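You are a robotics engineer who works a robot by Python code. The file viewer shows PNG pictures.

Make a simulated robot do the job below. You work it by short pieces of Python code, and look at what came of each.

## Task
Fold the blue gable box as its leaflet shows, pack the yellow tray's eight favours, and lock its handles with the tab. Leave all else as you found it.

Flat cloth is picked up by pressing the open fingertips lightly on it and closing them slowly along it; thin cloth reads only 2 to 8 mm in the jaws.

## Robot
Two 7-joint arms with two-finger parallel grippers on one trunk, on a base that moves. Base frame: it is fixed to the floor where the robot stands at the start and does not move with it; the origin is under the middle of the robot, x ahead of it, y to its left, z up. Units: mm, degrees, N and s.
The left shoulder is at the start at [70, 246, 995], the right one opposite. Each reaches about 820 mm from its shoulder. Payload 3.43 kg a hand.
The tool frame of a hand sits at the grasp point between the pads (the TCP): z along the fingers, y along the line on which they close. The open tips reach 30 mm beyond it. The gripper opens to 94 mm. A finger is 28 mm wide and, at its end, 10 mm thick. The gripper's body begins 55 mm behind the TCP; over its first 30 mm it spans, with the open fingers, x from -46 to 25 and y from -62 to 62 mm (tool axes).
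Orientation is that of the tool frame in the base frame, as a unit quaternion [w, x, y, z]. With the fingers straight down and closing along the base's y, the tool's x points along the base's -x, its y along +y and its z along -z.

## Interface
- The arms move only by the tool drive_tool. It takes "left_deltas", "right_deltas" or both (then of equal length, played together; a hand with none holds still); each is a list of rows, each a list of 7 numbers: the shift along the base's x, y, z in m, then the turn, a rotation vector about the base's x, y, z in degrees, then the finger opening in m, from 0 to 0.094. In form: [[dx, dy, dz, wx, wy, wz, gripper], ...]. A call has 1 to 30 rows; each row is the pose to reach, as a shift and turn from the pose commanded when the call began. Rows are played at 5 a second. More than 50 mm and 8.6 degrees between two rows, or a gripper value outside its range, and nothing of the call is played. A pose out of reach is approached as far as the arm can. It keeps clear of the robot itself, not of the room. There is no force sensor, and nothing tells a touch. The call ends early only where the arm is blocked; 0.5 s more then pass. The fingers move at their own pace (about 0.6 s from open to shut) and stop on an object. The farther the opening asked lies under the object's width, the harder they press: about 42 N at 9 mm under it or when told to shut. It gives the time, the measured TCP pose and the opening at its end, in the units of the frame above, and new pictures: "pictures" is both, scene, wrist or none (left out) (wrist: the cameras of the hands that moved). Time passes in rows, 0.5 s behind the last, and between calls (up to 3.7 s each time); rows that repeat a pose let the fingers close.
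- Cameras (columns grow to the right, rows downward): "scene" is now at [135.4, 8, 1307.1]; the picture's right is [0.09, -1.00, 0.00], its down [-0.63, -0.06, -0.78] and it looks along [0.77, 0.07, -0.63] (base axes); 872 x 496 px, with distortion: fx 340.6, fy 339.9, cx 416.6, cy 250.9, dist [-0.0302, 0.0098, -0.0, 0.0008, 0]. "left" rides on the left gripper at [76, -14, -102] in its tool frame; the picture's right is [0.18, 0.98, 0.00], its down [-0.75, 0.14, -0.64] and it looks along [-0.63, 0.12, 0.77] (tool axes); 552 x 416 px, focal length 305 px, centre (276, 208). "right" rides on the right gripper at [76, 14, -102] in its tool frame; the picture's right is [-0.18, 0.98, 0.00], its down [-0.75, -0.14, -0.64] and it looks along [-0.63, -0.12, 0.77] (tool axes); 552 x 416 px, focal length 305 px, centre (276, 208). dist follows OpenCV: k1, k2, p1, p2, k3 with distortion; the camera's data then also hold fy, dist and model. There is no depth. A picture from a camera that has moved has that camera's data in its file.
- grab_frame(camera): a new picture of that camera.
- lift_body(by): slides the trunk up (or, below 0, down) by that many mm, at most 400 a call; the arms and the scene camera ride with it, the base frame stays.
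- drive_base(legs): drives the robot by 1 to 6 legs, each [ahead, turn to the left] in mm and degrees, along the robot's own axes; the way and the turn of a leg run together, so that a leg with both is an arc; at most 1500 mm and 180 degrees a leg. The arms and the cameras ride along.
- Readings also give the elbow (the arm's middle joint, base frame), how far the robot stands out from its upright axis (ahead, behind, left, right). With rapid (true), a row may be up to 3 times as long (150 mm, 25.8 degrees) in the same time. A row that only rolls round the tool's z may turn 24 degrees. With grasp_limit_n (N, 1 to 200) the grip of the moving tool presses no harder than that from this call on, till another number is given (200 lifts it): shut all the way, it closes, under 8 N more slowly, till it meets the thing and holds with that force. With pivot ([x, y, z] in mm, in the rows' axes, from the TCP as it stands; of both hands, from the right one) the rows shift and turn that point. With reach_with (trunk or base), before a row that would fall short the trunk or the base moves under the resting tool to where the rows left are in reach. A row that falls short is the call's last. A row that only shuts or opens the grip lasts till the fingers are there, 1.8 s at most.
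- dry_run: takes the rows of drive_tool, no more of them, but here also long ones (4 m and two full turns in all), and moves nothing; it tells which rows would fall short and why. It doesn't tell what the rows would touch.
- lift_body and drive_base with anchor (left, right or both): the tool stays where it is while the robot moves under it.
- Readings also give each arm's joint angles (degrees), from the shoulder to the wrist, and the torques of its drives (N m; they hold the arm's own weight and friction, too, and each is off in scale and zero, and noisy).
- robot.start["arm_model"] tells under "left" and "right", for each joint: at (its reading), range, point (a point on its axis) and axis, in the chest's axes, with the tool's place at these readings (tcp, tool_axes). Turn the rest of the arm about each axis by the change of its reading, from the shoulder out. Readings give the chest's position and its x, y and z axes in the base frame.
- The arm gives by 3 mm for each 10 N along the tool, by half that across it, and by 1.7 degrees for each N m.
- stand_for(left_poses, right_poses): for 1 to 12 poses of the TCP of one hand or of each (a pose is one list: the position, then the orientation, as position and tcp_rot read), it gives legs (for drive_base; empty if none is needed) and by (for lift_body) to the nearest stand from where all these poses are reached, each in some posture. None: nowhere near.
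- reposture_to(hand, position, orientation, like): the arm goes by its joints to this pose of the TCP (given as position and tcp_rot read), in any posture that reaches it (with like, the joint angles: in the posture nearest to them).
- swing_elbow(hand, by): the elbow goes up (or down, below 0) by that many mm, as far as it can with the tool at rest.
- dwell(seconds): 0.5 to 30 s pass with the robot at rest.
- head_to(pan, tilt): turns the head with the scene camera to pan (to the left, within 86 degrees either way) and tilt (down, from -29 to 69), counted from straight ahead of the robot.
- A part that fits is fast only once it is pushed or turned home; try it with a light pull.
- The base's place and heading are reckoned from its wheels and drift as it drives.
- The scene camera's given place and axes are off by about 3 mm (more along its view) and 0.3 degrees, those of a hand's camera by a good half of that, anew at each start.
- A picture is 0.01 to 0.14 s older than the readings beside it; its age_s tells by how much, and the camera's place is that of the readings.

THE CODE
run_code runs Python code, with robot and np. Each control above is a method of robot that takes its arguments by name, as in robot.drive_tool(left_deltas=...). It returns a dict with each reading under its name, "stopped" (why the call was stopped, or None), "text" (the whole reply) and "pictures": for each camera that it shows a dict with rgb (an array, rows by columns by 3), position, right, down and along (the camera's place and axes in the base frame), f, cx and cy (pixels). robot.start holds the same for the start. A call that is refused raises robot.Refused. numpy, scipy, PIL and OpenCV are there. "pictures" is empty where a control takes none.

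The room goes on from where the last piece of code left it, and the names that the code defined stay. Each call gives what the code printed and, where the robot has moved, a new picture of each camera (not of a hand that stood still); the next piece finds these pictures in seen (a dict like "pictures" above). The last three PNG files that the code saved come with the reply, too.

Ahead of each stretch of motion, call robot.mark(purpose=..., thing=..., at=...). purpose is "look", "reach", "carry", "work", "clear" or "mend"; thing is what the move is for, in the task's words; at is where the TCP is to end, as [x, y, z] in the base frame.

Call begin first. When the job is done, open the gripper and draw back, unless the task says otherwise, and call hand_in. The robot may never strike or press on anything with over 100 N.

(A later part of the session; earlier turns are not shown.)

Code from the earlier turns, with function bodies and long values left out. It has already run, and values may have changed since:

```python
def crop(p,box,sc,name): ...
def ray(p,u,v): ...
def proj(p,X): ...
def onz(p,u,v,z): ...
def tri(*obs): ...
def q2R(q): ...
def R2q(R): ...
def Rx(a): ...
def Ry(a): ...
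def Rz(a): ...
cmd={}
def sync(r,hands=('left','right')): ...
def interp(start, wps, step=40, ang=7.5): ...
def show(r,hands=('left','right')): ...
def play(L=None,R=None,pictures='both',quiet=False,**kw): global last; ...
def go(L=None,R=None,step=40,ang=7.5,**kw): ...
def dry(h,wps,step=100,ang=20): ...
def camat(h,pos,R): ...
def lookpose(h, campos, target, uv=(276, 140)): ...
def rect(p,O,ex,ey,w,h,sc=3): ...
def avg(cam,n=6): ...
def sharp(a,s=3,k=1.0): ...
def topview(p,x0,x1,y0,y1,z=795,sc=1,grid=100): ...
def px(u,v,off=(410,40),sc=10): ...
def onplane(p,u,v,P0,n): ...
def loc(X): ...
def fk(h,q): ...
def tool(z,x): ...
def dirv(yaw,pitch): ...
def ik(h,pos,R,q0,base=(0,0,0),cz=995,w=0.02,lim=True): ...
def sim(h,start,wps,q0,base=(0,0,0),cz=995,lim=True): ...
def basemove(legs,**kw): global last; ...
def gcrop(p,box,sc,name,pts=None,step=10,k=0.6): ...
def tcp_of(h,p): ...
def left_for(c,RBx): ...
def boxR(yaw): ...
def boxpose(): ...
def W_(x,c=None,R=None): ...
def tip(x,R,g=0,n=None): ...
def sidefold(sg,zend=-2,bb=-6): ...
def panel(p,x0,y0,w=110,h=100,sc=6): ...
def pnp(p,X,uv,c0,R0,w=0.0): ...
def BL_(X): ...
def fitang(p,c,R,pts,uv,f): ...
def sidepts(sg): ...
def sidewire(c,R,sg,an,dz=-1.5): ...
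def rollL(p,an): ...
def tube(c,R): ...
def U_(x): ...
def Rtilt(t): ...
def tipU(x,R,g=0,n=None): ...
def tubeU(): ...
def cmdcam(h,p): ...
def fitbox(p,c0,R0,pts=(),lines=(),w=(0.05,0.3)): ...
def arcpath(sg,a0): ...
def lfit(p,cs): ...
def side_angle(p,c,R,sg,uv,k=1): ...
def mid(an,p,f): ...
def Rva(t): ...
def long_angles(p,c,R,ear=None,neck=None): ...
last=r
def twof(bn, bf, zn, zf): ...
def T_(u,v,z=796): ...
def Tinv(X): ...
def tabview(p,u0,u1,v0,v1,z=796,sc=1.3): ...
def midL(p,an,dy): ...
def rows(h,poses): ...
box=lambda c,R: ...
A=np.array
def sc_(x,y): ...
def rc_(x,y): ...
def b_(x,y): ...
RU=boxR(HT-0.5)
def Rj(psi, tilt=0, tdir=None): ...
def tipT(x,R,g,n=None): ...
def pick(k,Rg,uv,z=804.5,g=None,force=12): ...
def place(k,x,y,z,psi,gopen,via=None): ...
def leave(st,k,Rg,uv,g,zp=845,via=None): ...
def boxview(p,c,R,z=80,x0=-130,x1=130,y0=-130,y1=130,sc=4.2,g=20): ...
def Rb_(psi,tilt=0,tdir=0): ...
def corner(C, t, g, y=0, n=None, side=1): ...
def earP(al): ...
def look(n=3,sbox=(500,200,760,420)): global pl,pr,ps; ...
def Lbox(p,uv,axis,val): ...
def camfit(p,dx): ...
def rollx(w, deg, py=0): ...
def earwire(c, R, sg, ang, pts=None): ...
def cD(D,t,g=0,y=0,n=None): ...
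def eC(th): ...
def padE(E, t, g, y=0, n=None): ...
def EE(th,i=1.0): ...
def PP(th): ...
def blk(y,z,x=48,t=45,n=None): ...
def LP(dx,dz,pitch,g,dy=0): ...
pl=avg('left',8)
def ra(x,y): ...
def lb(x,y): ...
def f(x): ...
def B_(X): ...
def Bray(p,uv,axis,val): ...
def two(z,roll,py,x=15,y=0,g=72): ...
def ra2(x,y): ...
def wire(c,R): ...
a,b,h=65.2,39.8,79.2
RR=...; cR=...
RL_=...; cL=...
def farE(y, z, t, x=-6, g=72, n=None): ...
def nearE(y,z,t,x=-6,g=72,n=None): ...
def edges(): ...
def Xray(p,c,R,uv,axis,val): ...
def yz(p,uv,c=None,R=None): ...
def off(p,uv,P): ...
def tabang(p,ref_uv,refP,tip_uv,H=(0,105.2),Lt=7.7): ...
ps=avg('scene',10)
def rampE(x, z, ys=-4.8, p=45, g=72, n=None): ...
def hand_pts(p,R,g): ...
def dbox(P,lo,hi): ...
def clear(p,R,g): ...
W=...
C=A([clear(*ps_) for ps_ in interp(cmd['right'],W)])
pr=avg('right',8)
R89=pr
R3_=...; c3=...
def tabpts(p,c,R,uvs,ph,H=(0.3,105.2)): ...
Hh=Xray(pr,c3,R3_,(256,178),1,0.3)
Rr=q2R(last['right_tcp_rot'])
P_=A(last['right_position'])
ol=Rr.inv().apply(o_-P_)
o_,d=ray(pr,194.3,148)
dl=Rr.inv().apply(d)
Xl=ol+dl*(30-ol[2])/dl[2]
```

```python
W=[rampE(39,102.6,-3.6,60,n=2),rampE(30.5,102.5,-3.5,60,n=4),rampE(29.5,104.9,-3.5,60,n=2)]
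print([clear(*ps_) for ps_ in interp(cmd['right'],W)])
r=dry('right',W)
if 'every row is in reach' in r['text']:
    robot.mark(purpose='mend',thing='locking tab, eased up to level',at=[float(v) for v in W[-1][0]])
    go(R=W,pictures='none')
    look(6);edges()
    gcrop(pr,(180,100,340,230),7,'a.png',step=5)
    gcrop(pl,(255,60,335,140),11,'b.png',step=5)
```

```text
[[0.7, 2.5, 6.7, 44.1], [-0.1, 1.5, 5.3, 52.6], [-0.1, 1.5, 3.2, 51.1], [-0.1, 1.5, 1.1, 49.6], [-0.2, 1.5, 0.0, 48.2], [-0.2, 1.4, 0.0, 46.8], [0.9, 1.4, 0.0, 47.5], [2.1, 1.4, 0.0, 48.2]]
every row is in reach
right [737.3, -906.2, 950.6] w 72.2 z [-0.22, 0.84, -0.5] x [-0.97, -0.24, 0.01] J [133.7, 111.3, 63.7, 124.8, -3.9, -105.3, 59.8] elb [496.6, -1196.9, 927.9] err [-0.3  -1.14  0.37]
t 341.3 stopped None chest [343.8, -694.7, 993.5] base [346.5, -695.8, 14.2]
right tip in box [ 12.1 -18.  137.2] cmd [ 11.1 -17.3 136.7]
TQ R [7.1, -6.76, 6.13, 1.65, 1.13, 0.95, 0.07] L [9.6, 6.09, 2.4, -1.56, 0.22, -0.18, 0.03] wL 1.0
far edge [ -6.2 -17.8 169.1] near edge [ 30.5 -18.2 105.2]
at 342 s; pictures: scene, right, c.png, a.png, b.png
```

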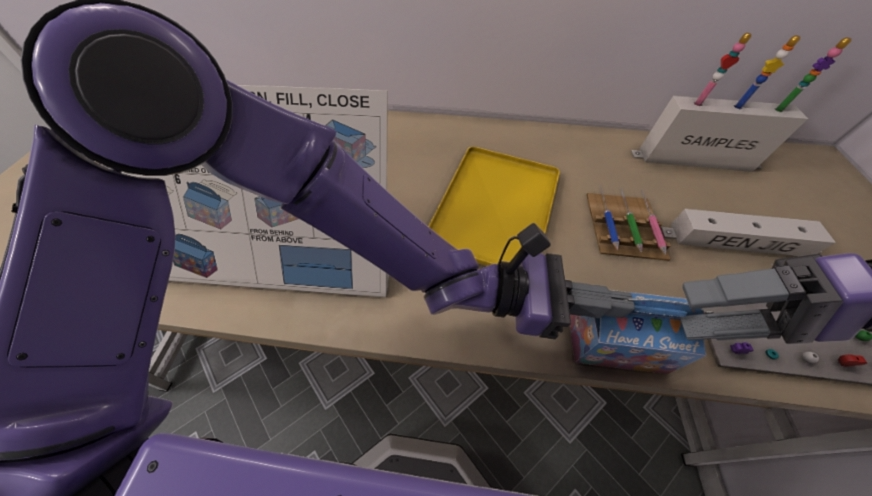

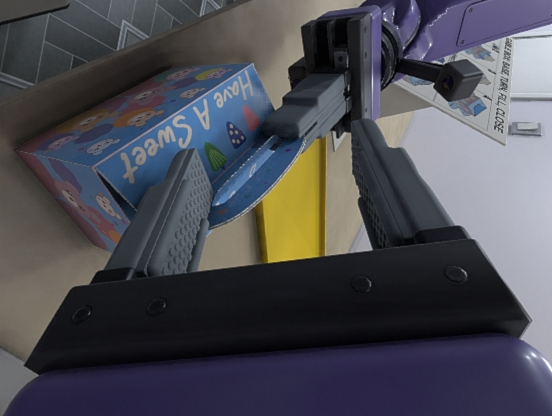

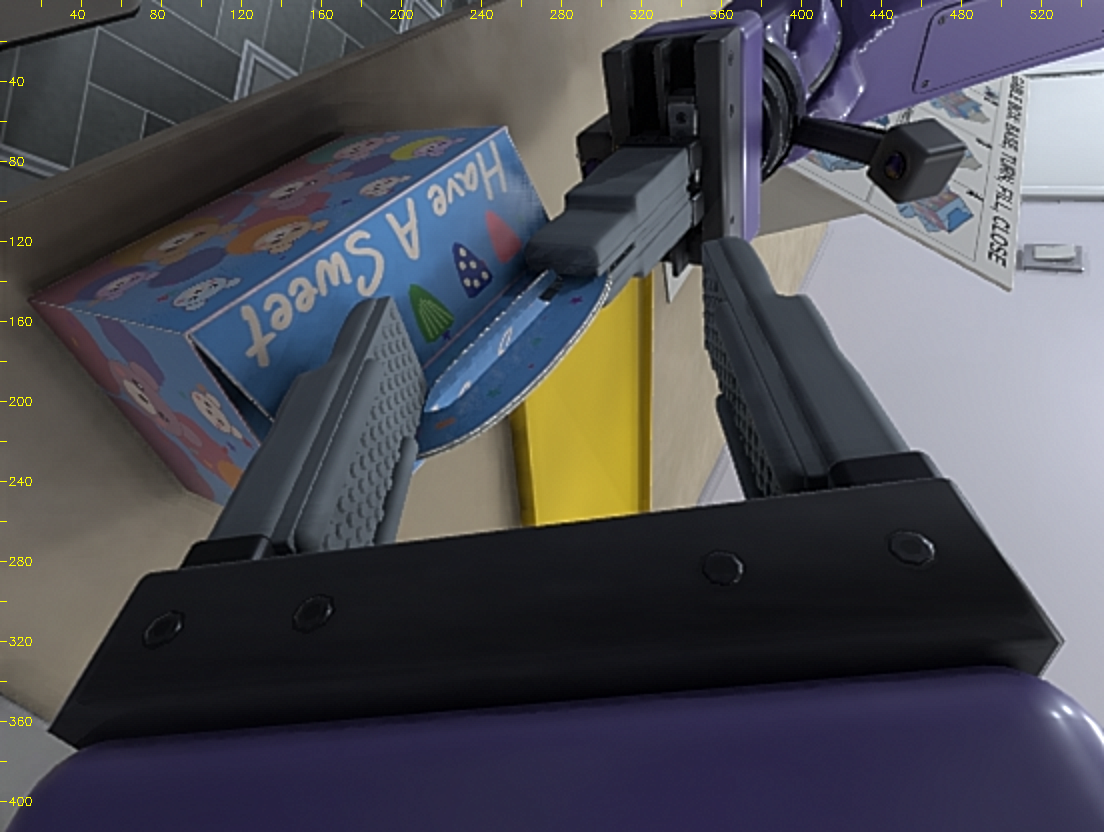

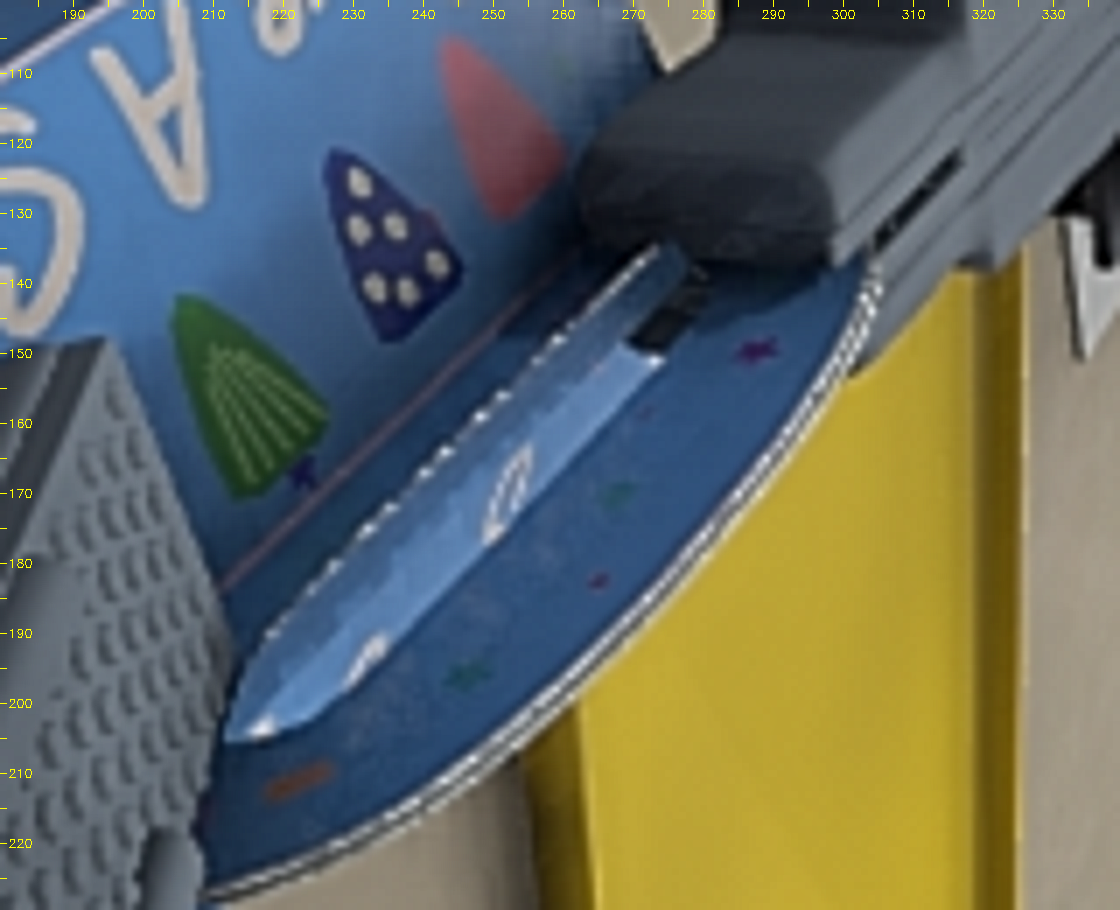

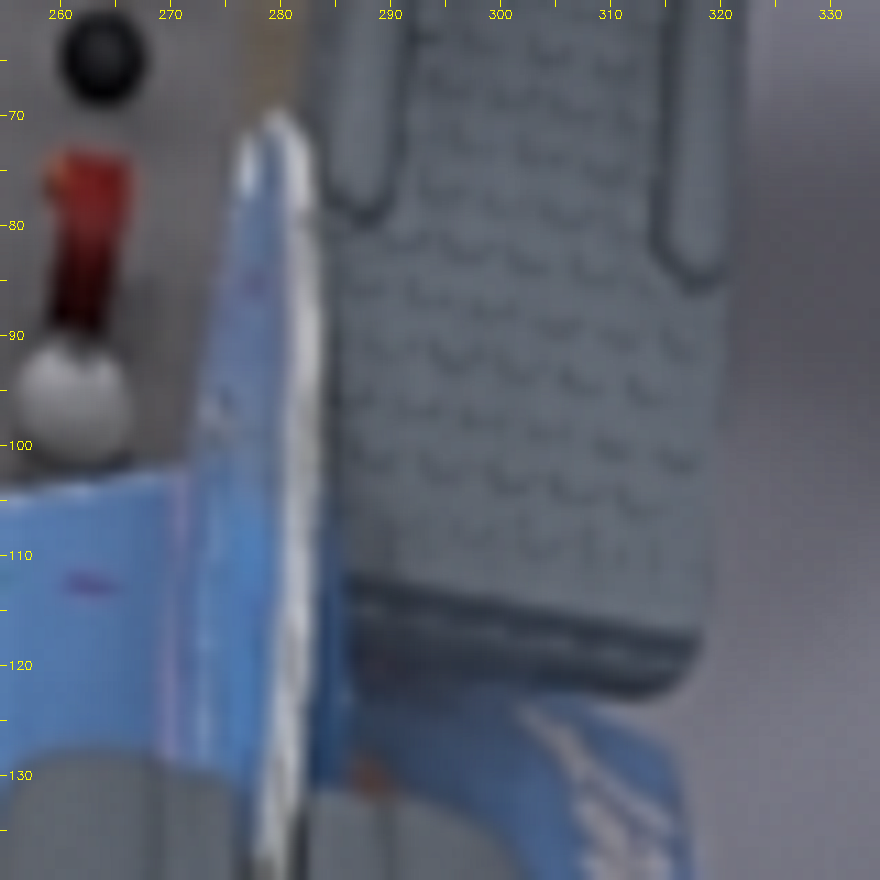

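```python
R90,L90=pr,pl
def tabφ(p,ridge_uv,slot_uv,tip_uv,Lt=7.5):
    # camera shifted so that ridge crease and slot top match the model; gives the tab's angle
    def o(uv,P): return off(p,uv,P)[0]
    e1,e2=o(ridge_uv,(-0.8,95)),o(slot_uv,(-0.8,115.1));e=(e1*0.4+e2*0.6)
    r=[(ph,round(float(o(tip_uv,A([0.3,107.4])+Lt*A([-np.sin(np.radians(ph)),np.cos(np.radians(ph))]))-e),2)) for ph in range(40,151,10)]
    print(round(e1,2),round(e2,2),np.round(off(p,tip_uv,(0,0))[1],2),r)
tabφ(R89,(245,168.7),(265,180),(250,166.3))
tabφ(R90,(230,167.3),(260,165.5),(240,167))
gcrop(pr,(205,130,285,210),13,'a.png',step=5)
```

```text
-0.31 -0.27 [ 0.57 -0.82] [(40, 6.8), (50, 5.52), (60, 4.29), (70, 3.16), (80, 2.16), (90, 1.32), (100, 0.67), (110, 0.23), (120, 0.0), (130, 0.01), (140, 0.24), (150, 0.69)]
-1.79 -0.62 [ 0.63 -0.77] [(40, 3.82), (50, 2.52), (60, 1.26), (70, 0.08), (80, -0.98), (90, -1.89), (100, -2.63), (110, -3.16), (120, -3.48), (130, -3.58), (140, -3.45), (150, -3.09)]
at 342 s; pictures: a.png
```

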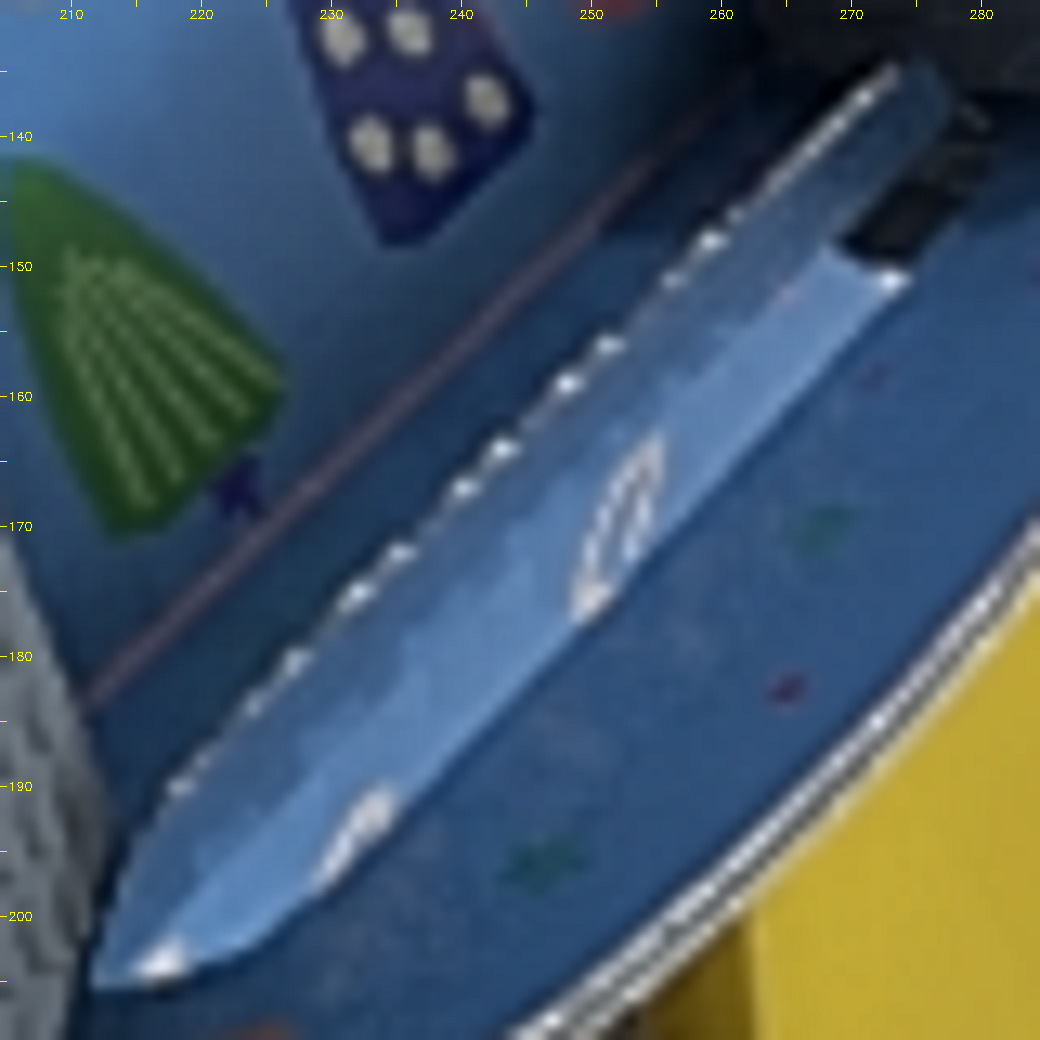

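```python
tabφ(R90,(230,165),(260,165.2),(240,167))
```

```text
-0.78 -0.5 [ 0.63 -0.77] [(40, 3.34), (50, 2.04), (60, 0.78), (70, -0.4), (80, -1.46), (90, -2.37), (100, -3.1), (110, -3.64), (120, -3.96), (130, -4.06), (140, -3.93), (150, -3.57)]
at 342 s; pictures: none, as the robot has not moved
```

```python
w=rampE(43,105,-7,60,n=3)
robot.mark(purpose='clear',thing='locking tab',at=[float(v) for v in w[0]])
go(R=[w],pictures='none')
look(6);edges();R91=pr
gcrop(pr,(205,120,305,220),10,'a.png',step=5)
gcrop(pl,(255,60,335,140),11,'b.png',step=5)
```

```text
right [738.9, -918.1, 951.6] w 71.9 z [-0.22, 0.84, -0.49] x [-0.97, -0.25, 0.01] J [133.2, 112.3, 64.8, 123.5, -2.1, -108.3, 60.2] elb [491.7, -1200.1, 929.5] err [1.4  0.91 1.27]
t 342.7 stopped None chest [343.8, -694.6, 993.5] base [346.5, -695.8, 14.3]
right tip in box [ 24.  -19.3 138.3] cmd [ 24.6 -20.8 136.8]
TQ R [5.48, -5.73, 6.13, 0.54, 0.85, 0.57, 0.12] L [9.45, 6.02, 2.39, -1.98, 0.17, -0.28, 0.06] wL 1.0
far edge [  5.9 -19.2 170.2] near edge [ 42.1 -19.5 106.4]
at 343 s; pictures: scene, right, c.png, a.png, b.png
```

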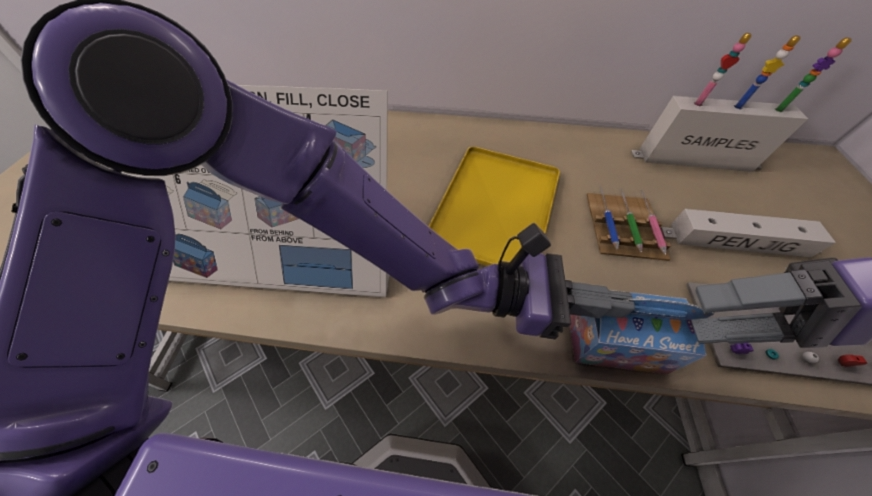

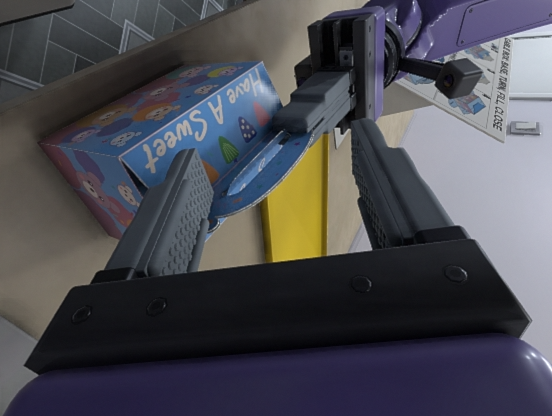

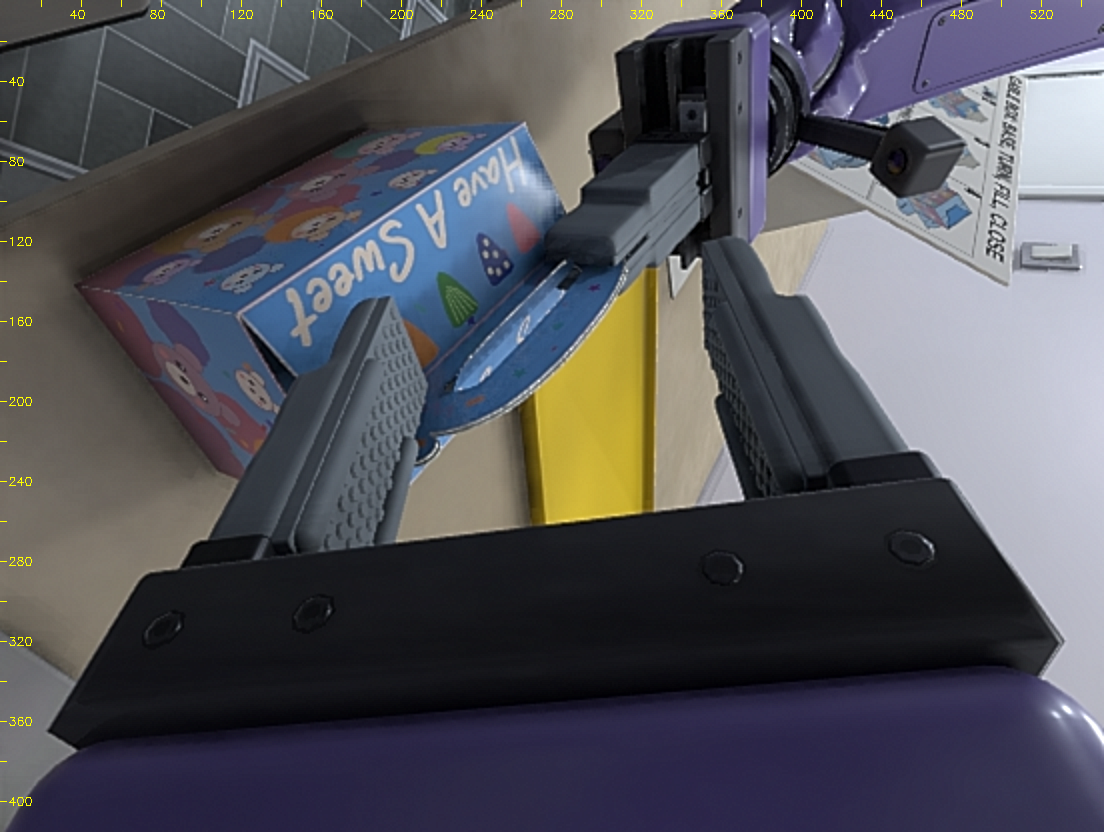

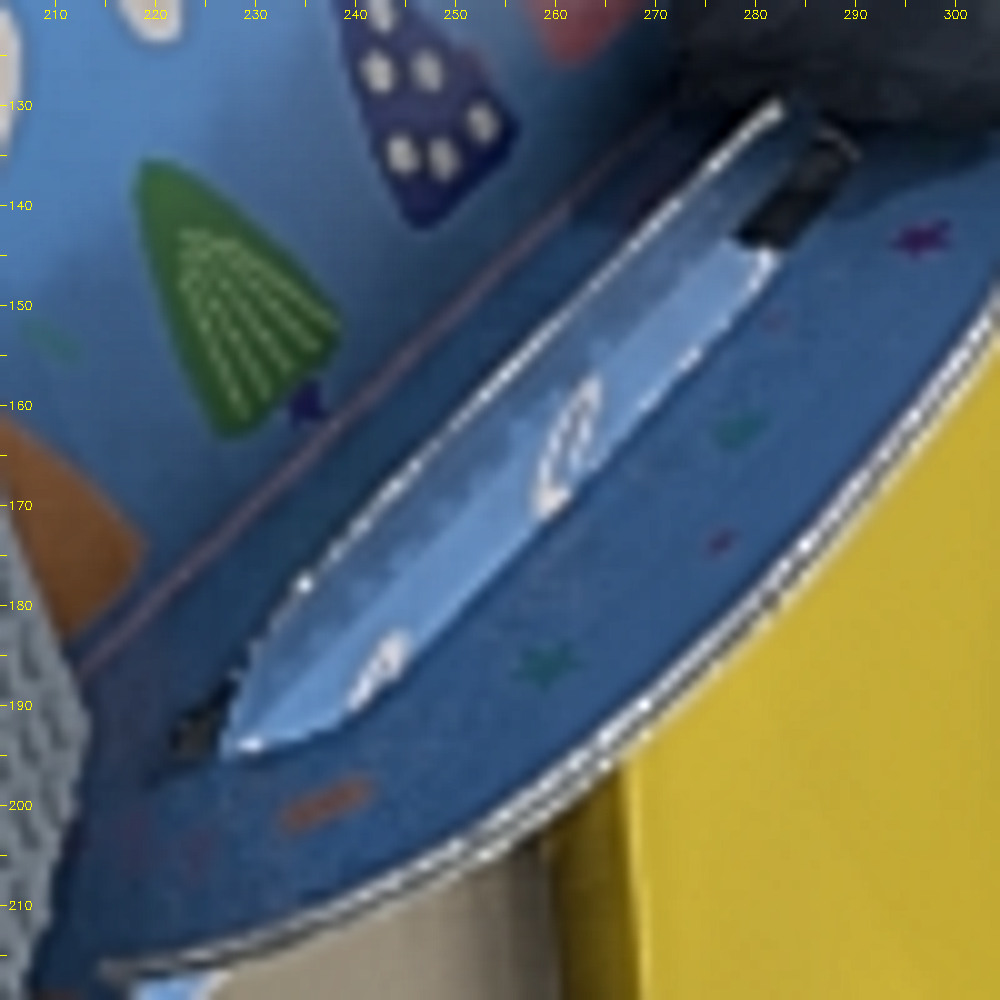

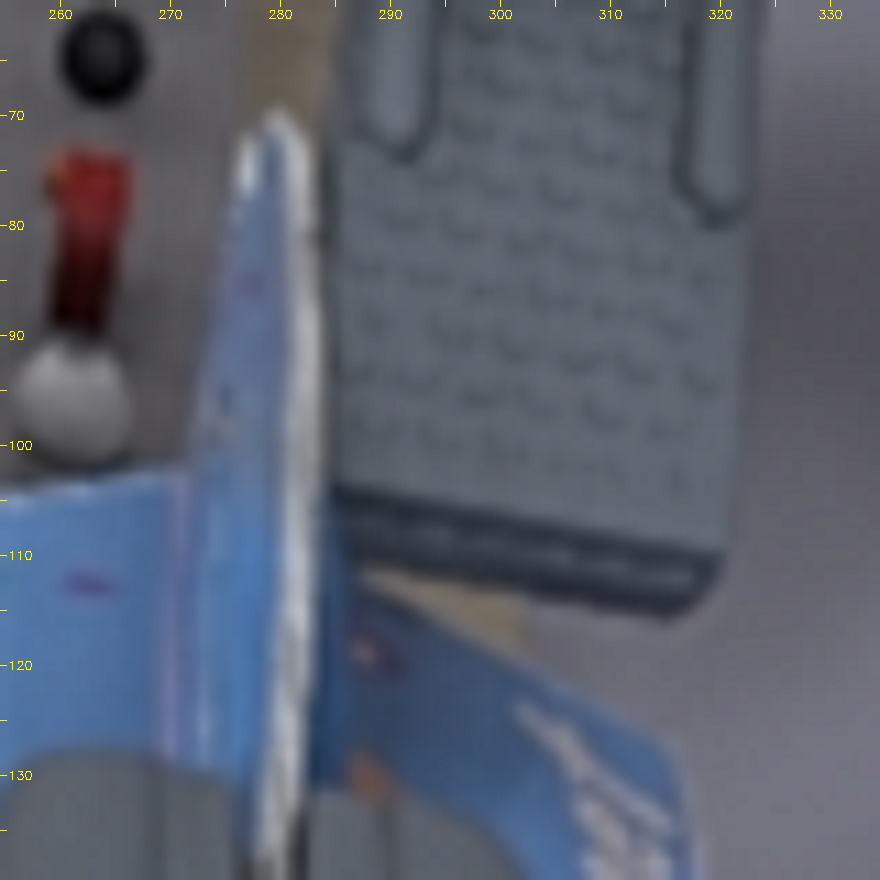

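```python
tabφ(R91,(245,155.2),(266,163.5),(250,162))
W=[rampE(39,119,-5,60,n=2),rampE(30,122.5,-4,60,n=1),rampE(21,121,-3.6,60,n=1),rampE(20,115.6,-3.6,60,n=3)]
print([clear(*ps_) for ps_ in interp(cmd['right'],W)])
robot.mark(purpose='mend',thing='locking tab, set level',at=[float(v) for v in W[-1][0]])
go(R=W,pictures='none')
look(6);edges();R92=pr
gcrop(pr,(175,130,295,240),9,'a.png',step=5)
gcrop(pl,(255,60,335,140),11,'b.png',step=5)
```

```text
-1.12 -0.91 [ 0.65 -0.76] [(40, 3.38), (50, 2.08), (60, 0.82), (70, -0.37), (80, -1.45), (90, -2.37), (100, -3.13), (110, -3.69), (120, -4.03), (130, -4.15), (140, -4.04), (150, -3.71)]
[[9.6, 4.0, 9.4, 60.8], [15.8, 2.9, 11.2, 65.2], [18.8, 1.9, 8.0, 63.6], [17.2, 1.5, 6.4, 55.3], [15.5, 1.5, 4.6, 55.0], [13.8, 1.5, 2.8, 54.7], [12.1, 1.5, 1.0, 53.3]]
right [736.6, -894.3, 963.1] w 71.8 z [-0.22, 0.84, -0.49] x [-0.97, -0.25, 0.01] J [133.9, 109.8, 64.8, 125.8, -3.8, -103.1, 60.6] elb [502.3, -1200.8, 935.9] err [1.41 1.57 2.17]
t 344.5 stopped None chest [343.8, -694.5, 993.5] base [346.5, -695.8, 14.2]
right tip in box [  0.3 -15.8 149.8] cmd [  1.6 -17.3 147.4]
TQ R [5.58, -5.54, 5.61, 1.18, 0.68, 0.6, 0.07] L [9.86, 5.9, 2.36, -1.93, 0.18, -0.23, 0.06] wL 1.0
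far edge [-17.7 -15.7 181.7] near edge [ 18.4 -15.9 117.9]
at 345 s; pictures: scene, right, c.png, a.png, b.png
```

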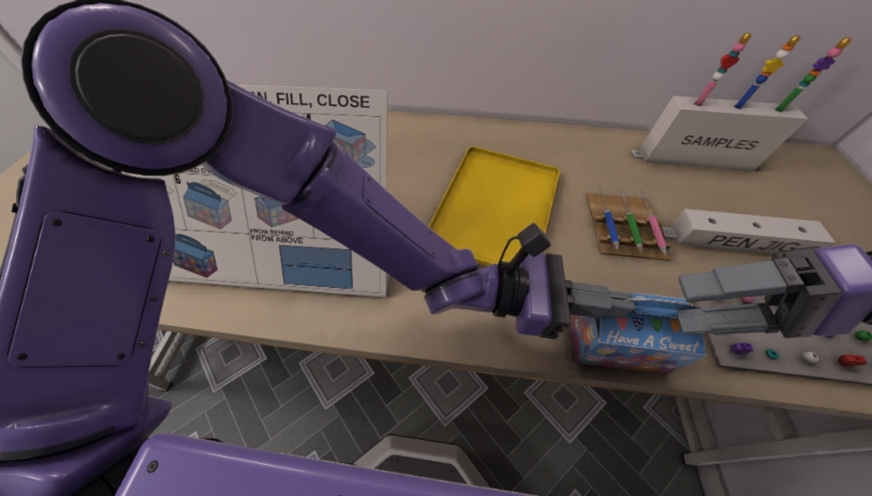

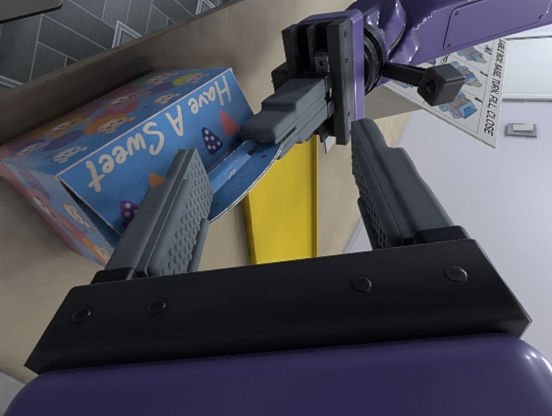

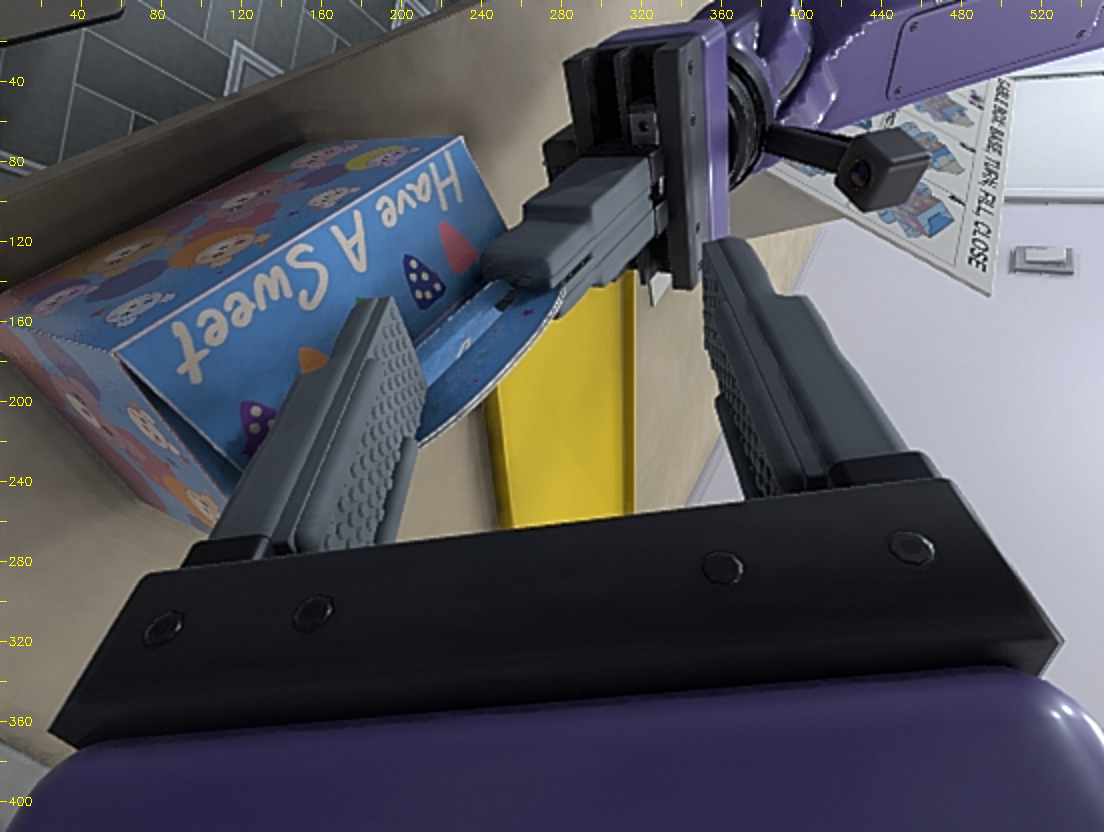

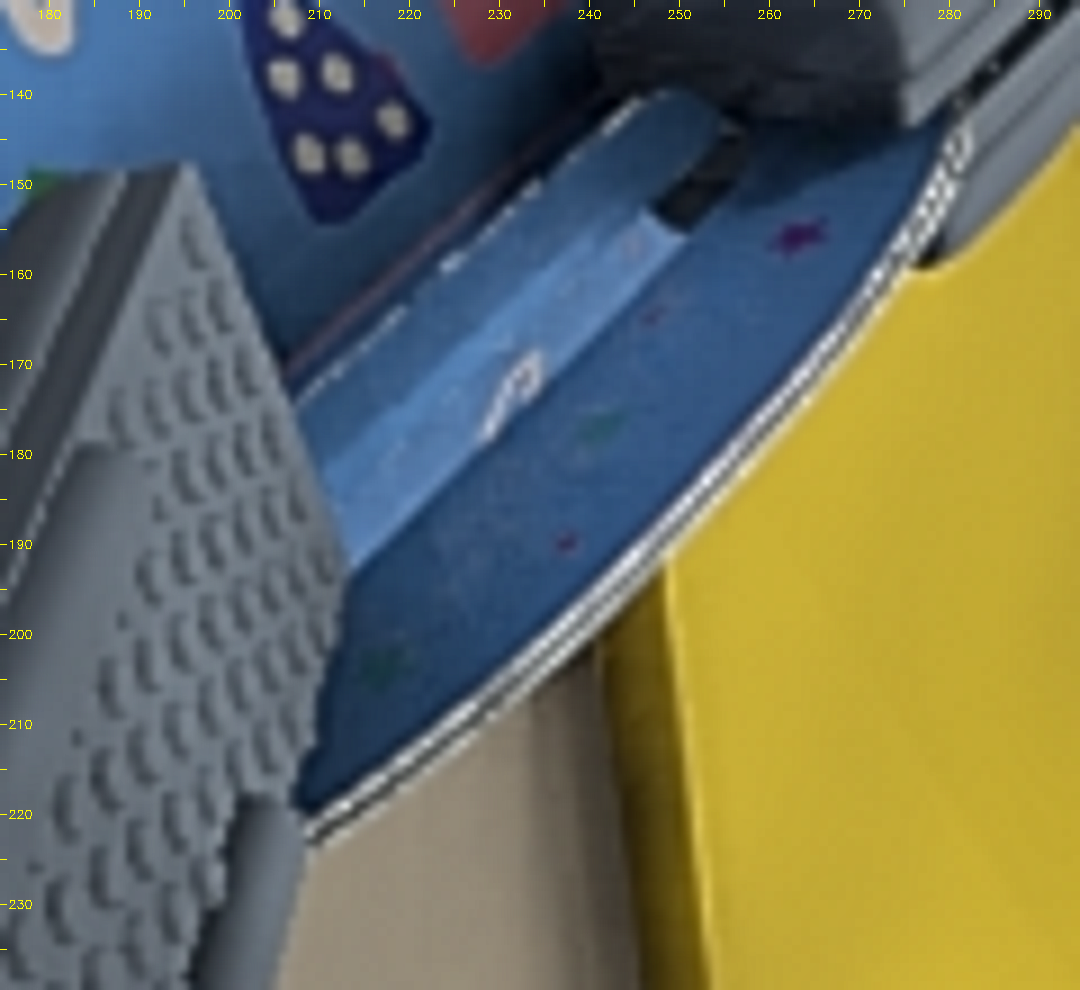

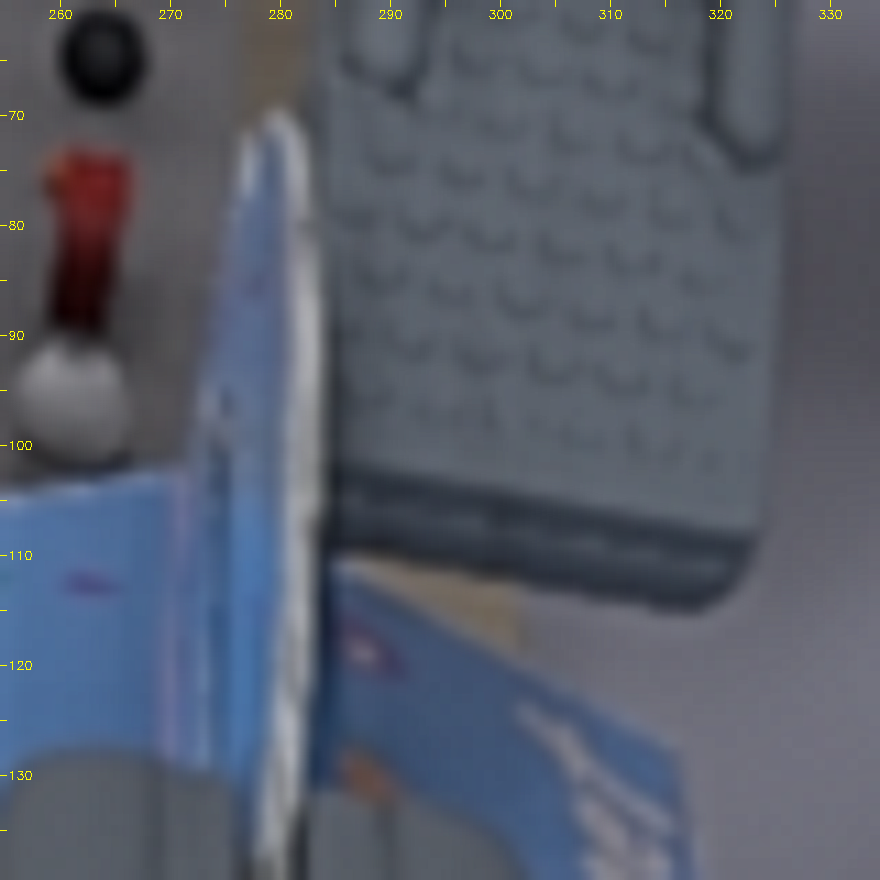

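```python
tabφ(R92,(220,158.7),(235,173.2),(224.5,158.7))
```

```text
-0.45 -0.72 [ 0.58 -0.81] [(40, 5.84), (50, 4.55), (60, 3.32), (70, 2.18), (80, 1.17), (90, 0.32), (100, -0.35), (110, -0.81), (120, -1.05), (130, -1.06), (140, -0.85), (150, -0.42)]
at 345 s; pictures: none, as the robot has not moved
```

```python
Wr=[rampE(23,122,-7,60,n=1),rampE(55,140,-30,57,n=3)]
Wl=[(*LP(7,71.5,2.4,0),2),(*LP(7,71.5,2.4,30),2)]
robot.mark(purpose='clear',thing='handles of the blue gable box',at=[float(v) for v in Wr[-1][0]])
go(L=Wl,R=Wr,pictures='none',grasp_limit_n=200)
look(5);R93,L93,S93=pr,pl,ps
```

```text
left [728.9, -802.2, 910.3] w 30.0 z [0.25, -0.97, -0.04] x [0.01, -0.04, 1.0] J [131.8, -3.1, 45.7, 116.4, 133.2, -57.6, 19.5] elb [581.6, -417.0, 1171.5] err [ 0.14 -1.21 -2.79]
right [718.6, -934.3, 987.6] w 71.9 z [-0.2, 0.82, -0.54] x [-0.97, -0.24, 0.0] J [132.8, 113.3, 74.2, 124.4, 4.4, -116.5, 70.6] elb [487.5, -1202.3, 929.0] err [ 1.09 -0.44  1.94]
t 345.8 stopped None chest [344.0, -694.6, 993.5] base [346.5, -695.8, 14.2]
right tip in box [ 35.5 -42.8 173. ] cmd [ 35.  -43.7 170.8]
TQ R [4.61, -6.49, 5.75, -0.09, 0.74, 0.62, 0.12] L [11.07, 6.69, 3.1, -2.6, 0.21, -0.78, 0.09] wL 30.0
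at 346 s; pictures: scene, right, left, a.png, b.png, c.png
```

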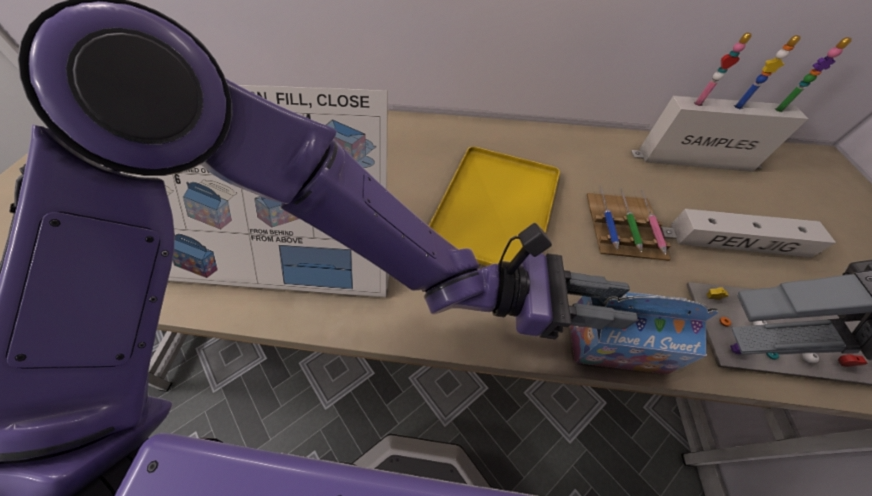

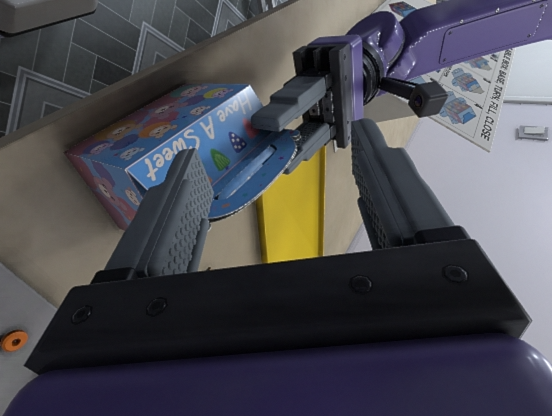

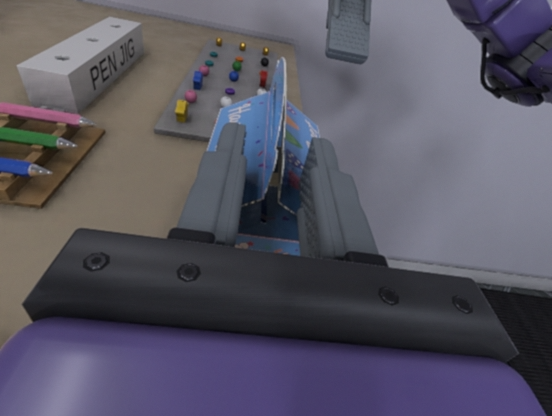

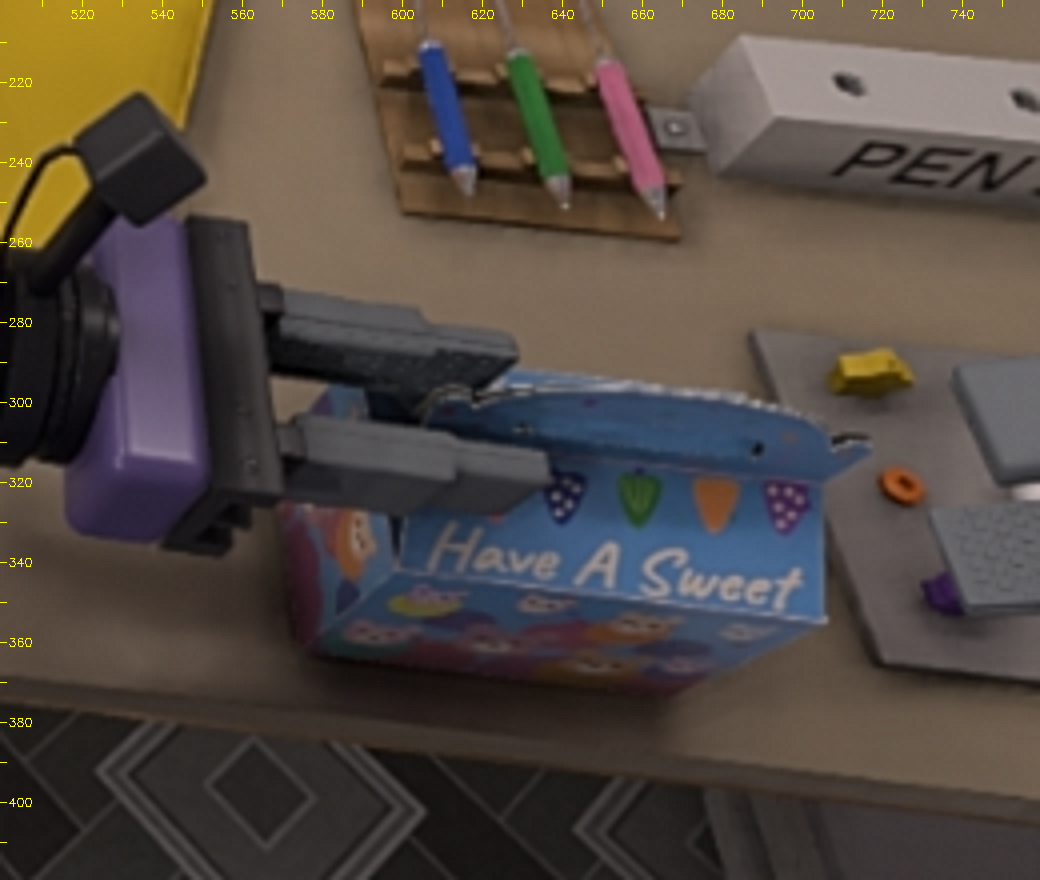

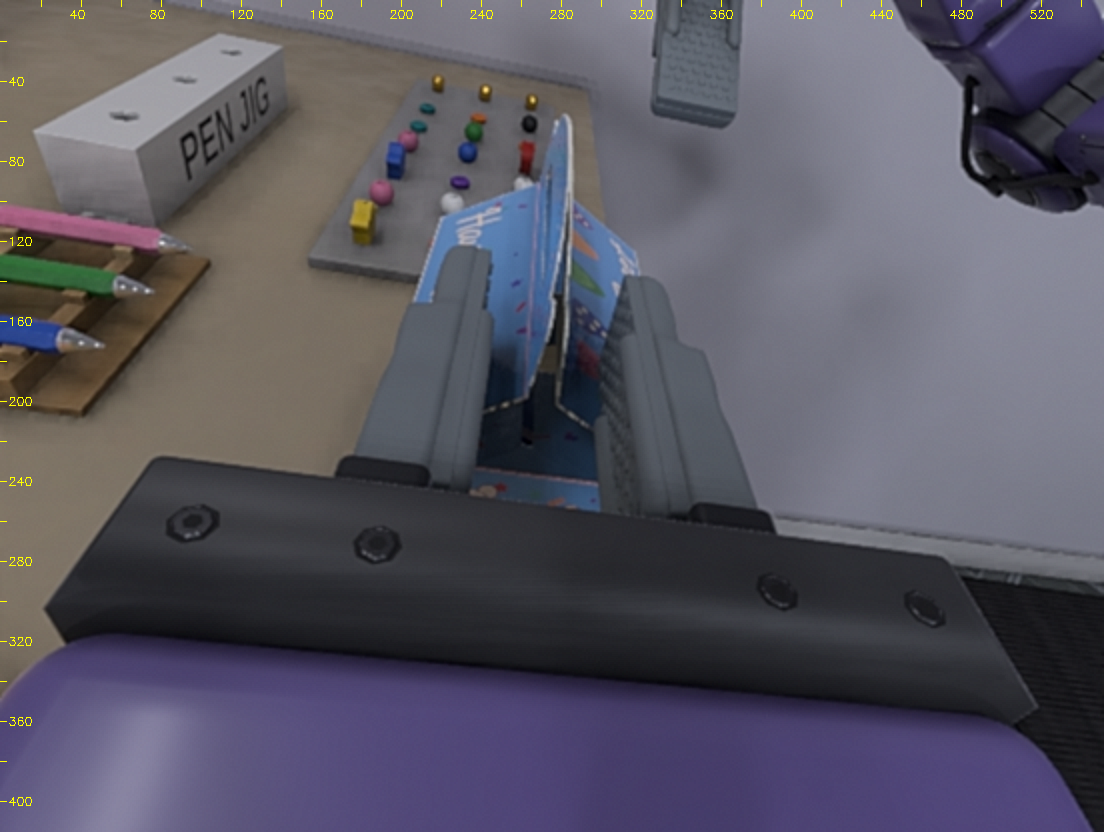

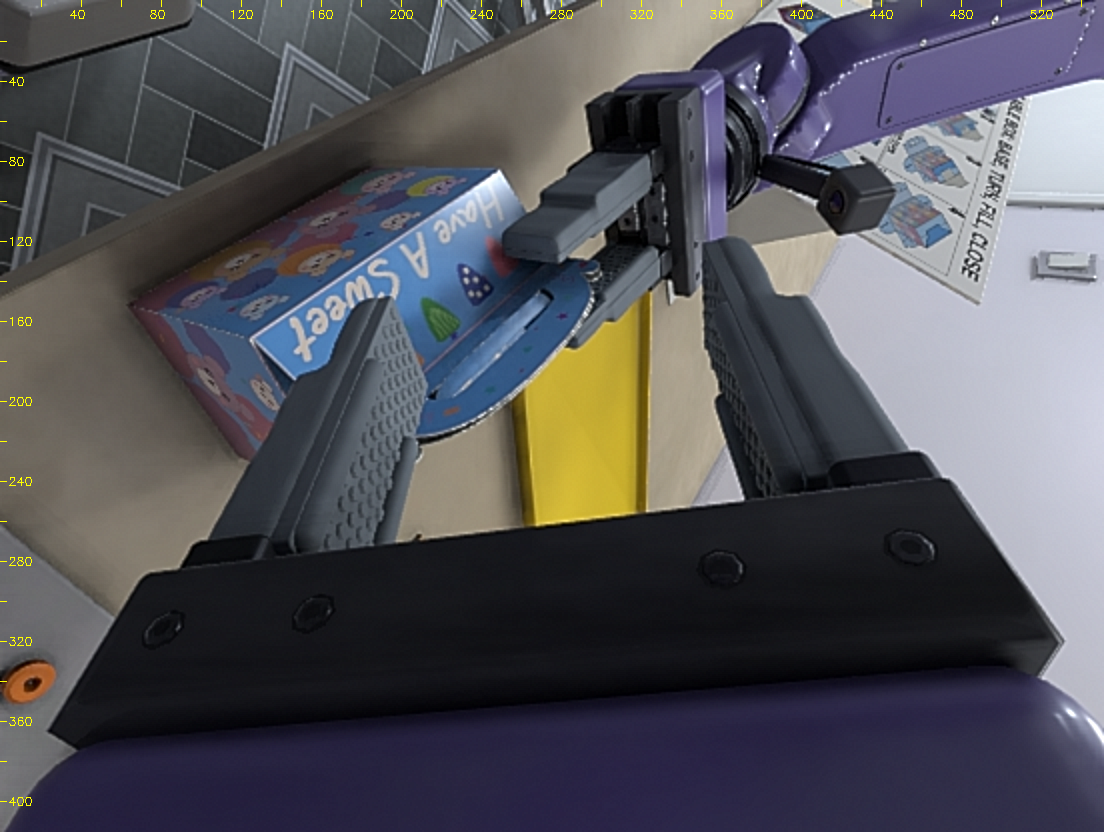

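```python
pl=avg('left',8);pr=avg('right',8)
gcrop(pl,(220,50,330,250),5.5,'a.png',step=5)
gcrop(pr,(200,120,310,230),10,'b.png',step=5)
gcrop(ps,(600,280,725,345),9,'c.png',step=5)
```

```text
at 346 s; pictures: a.png, b.png, c.png
```

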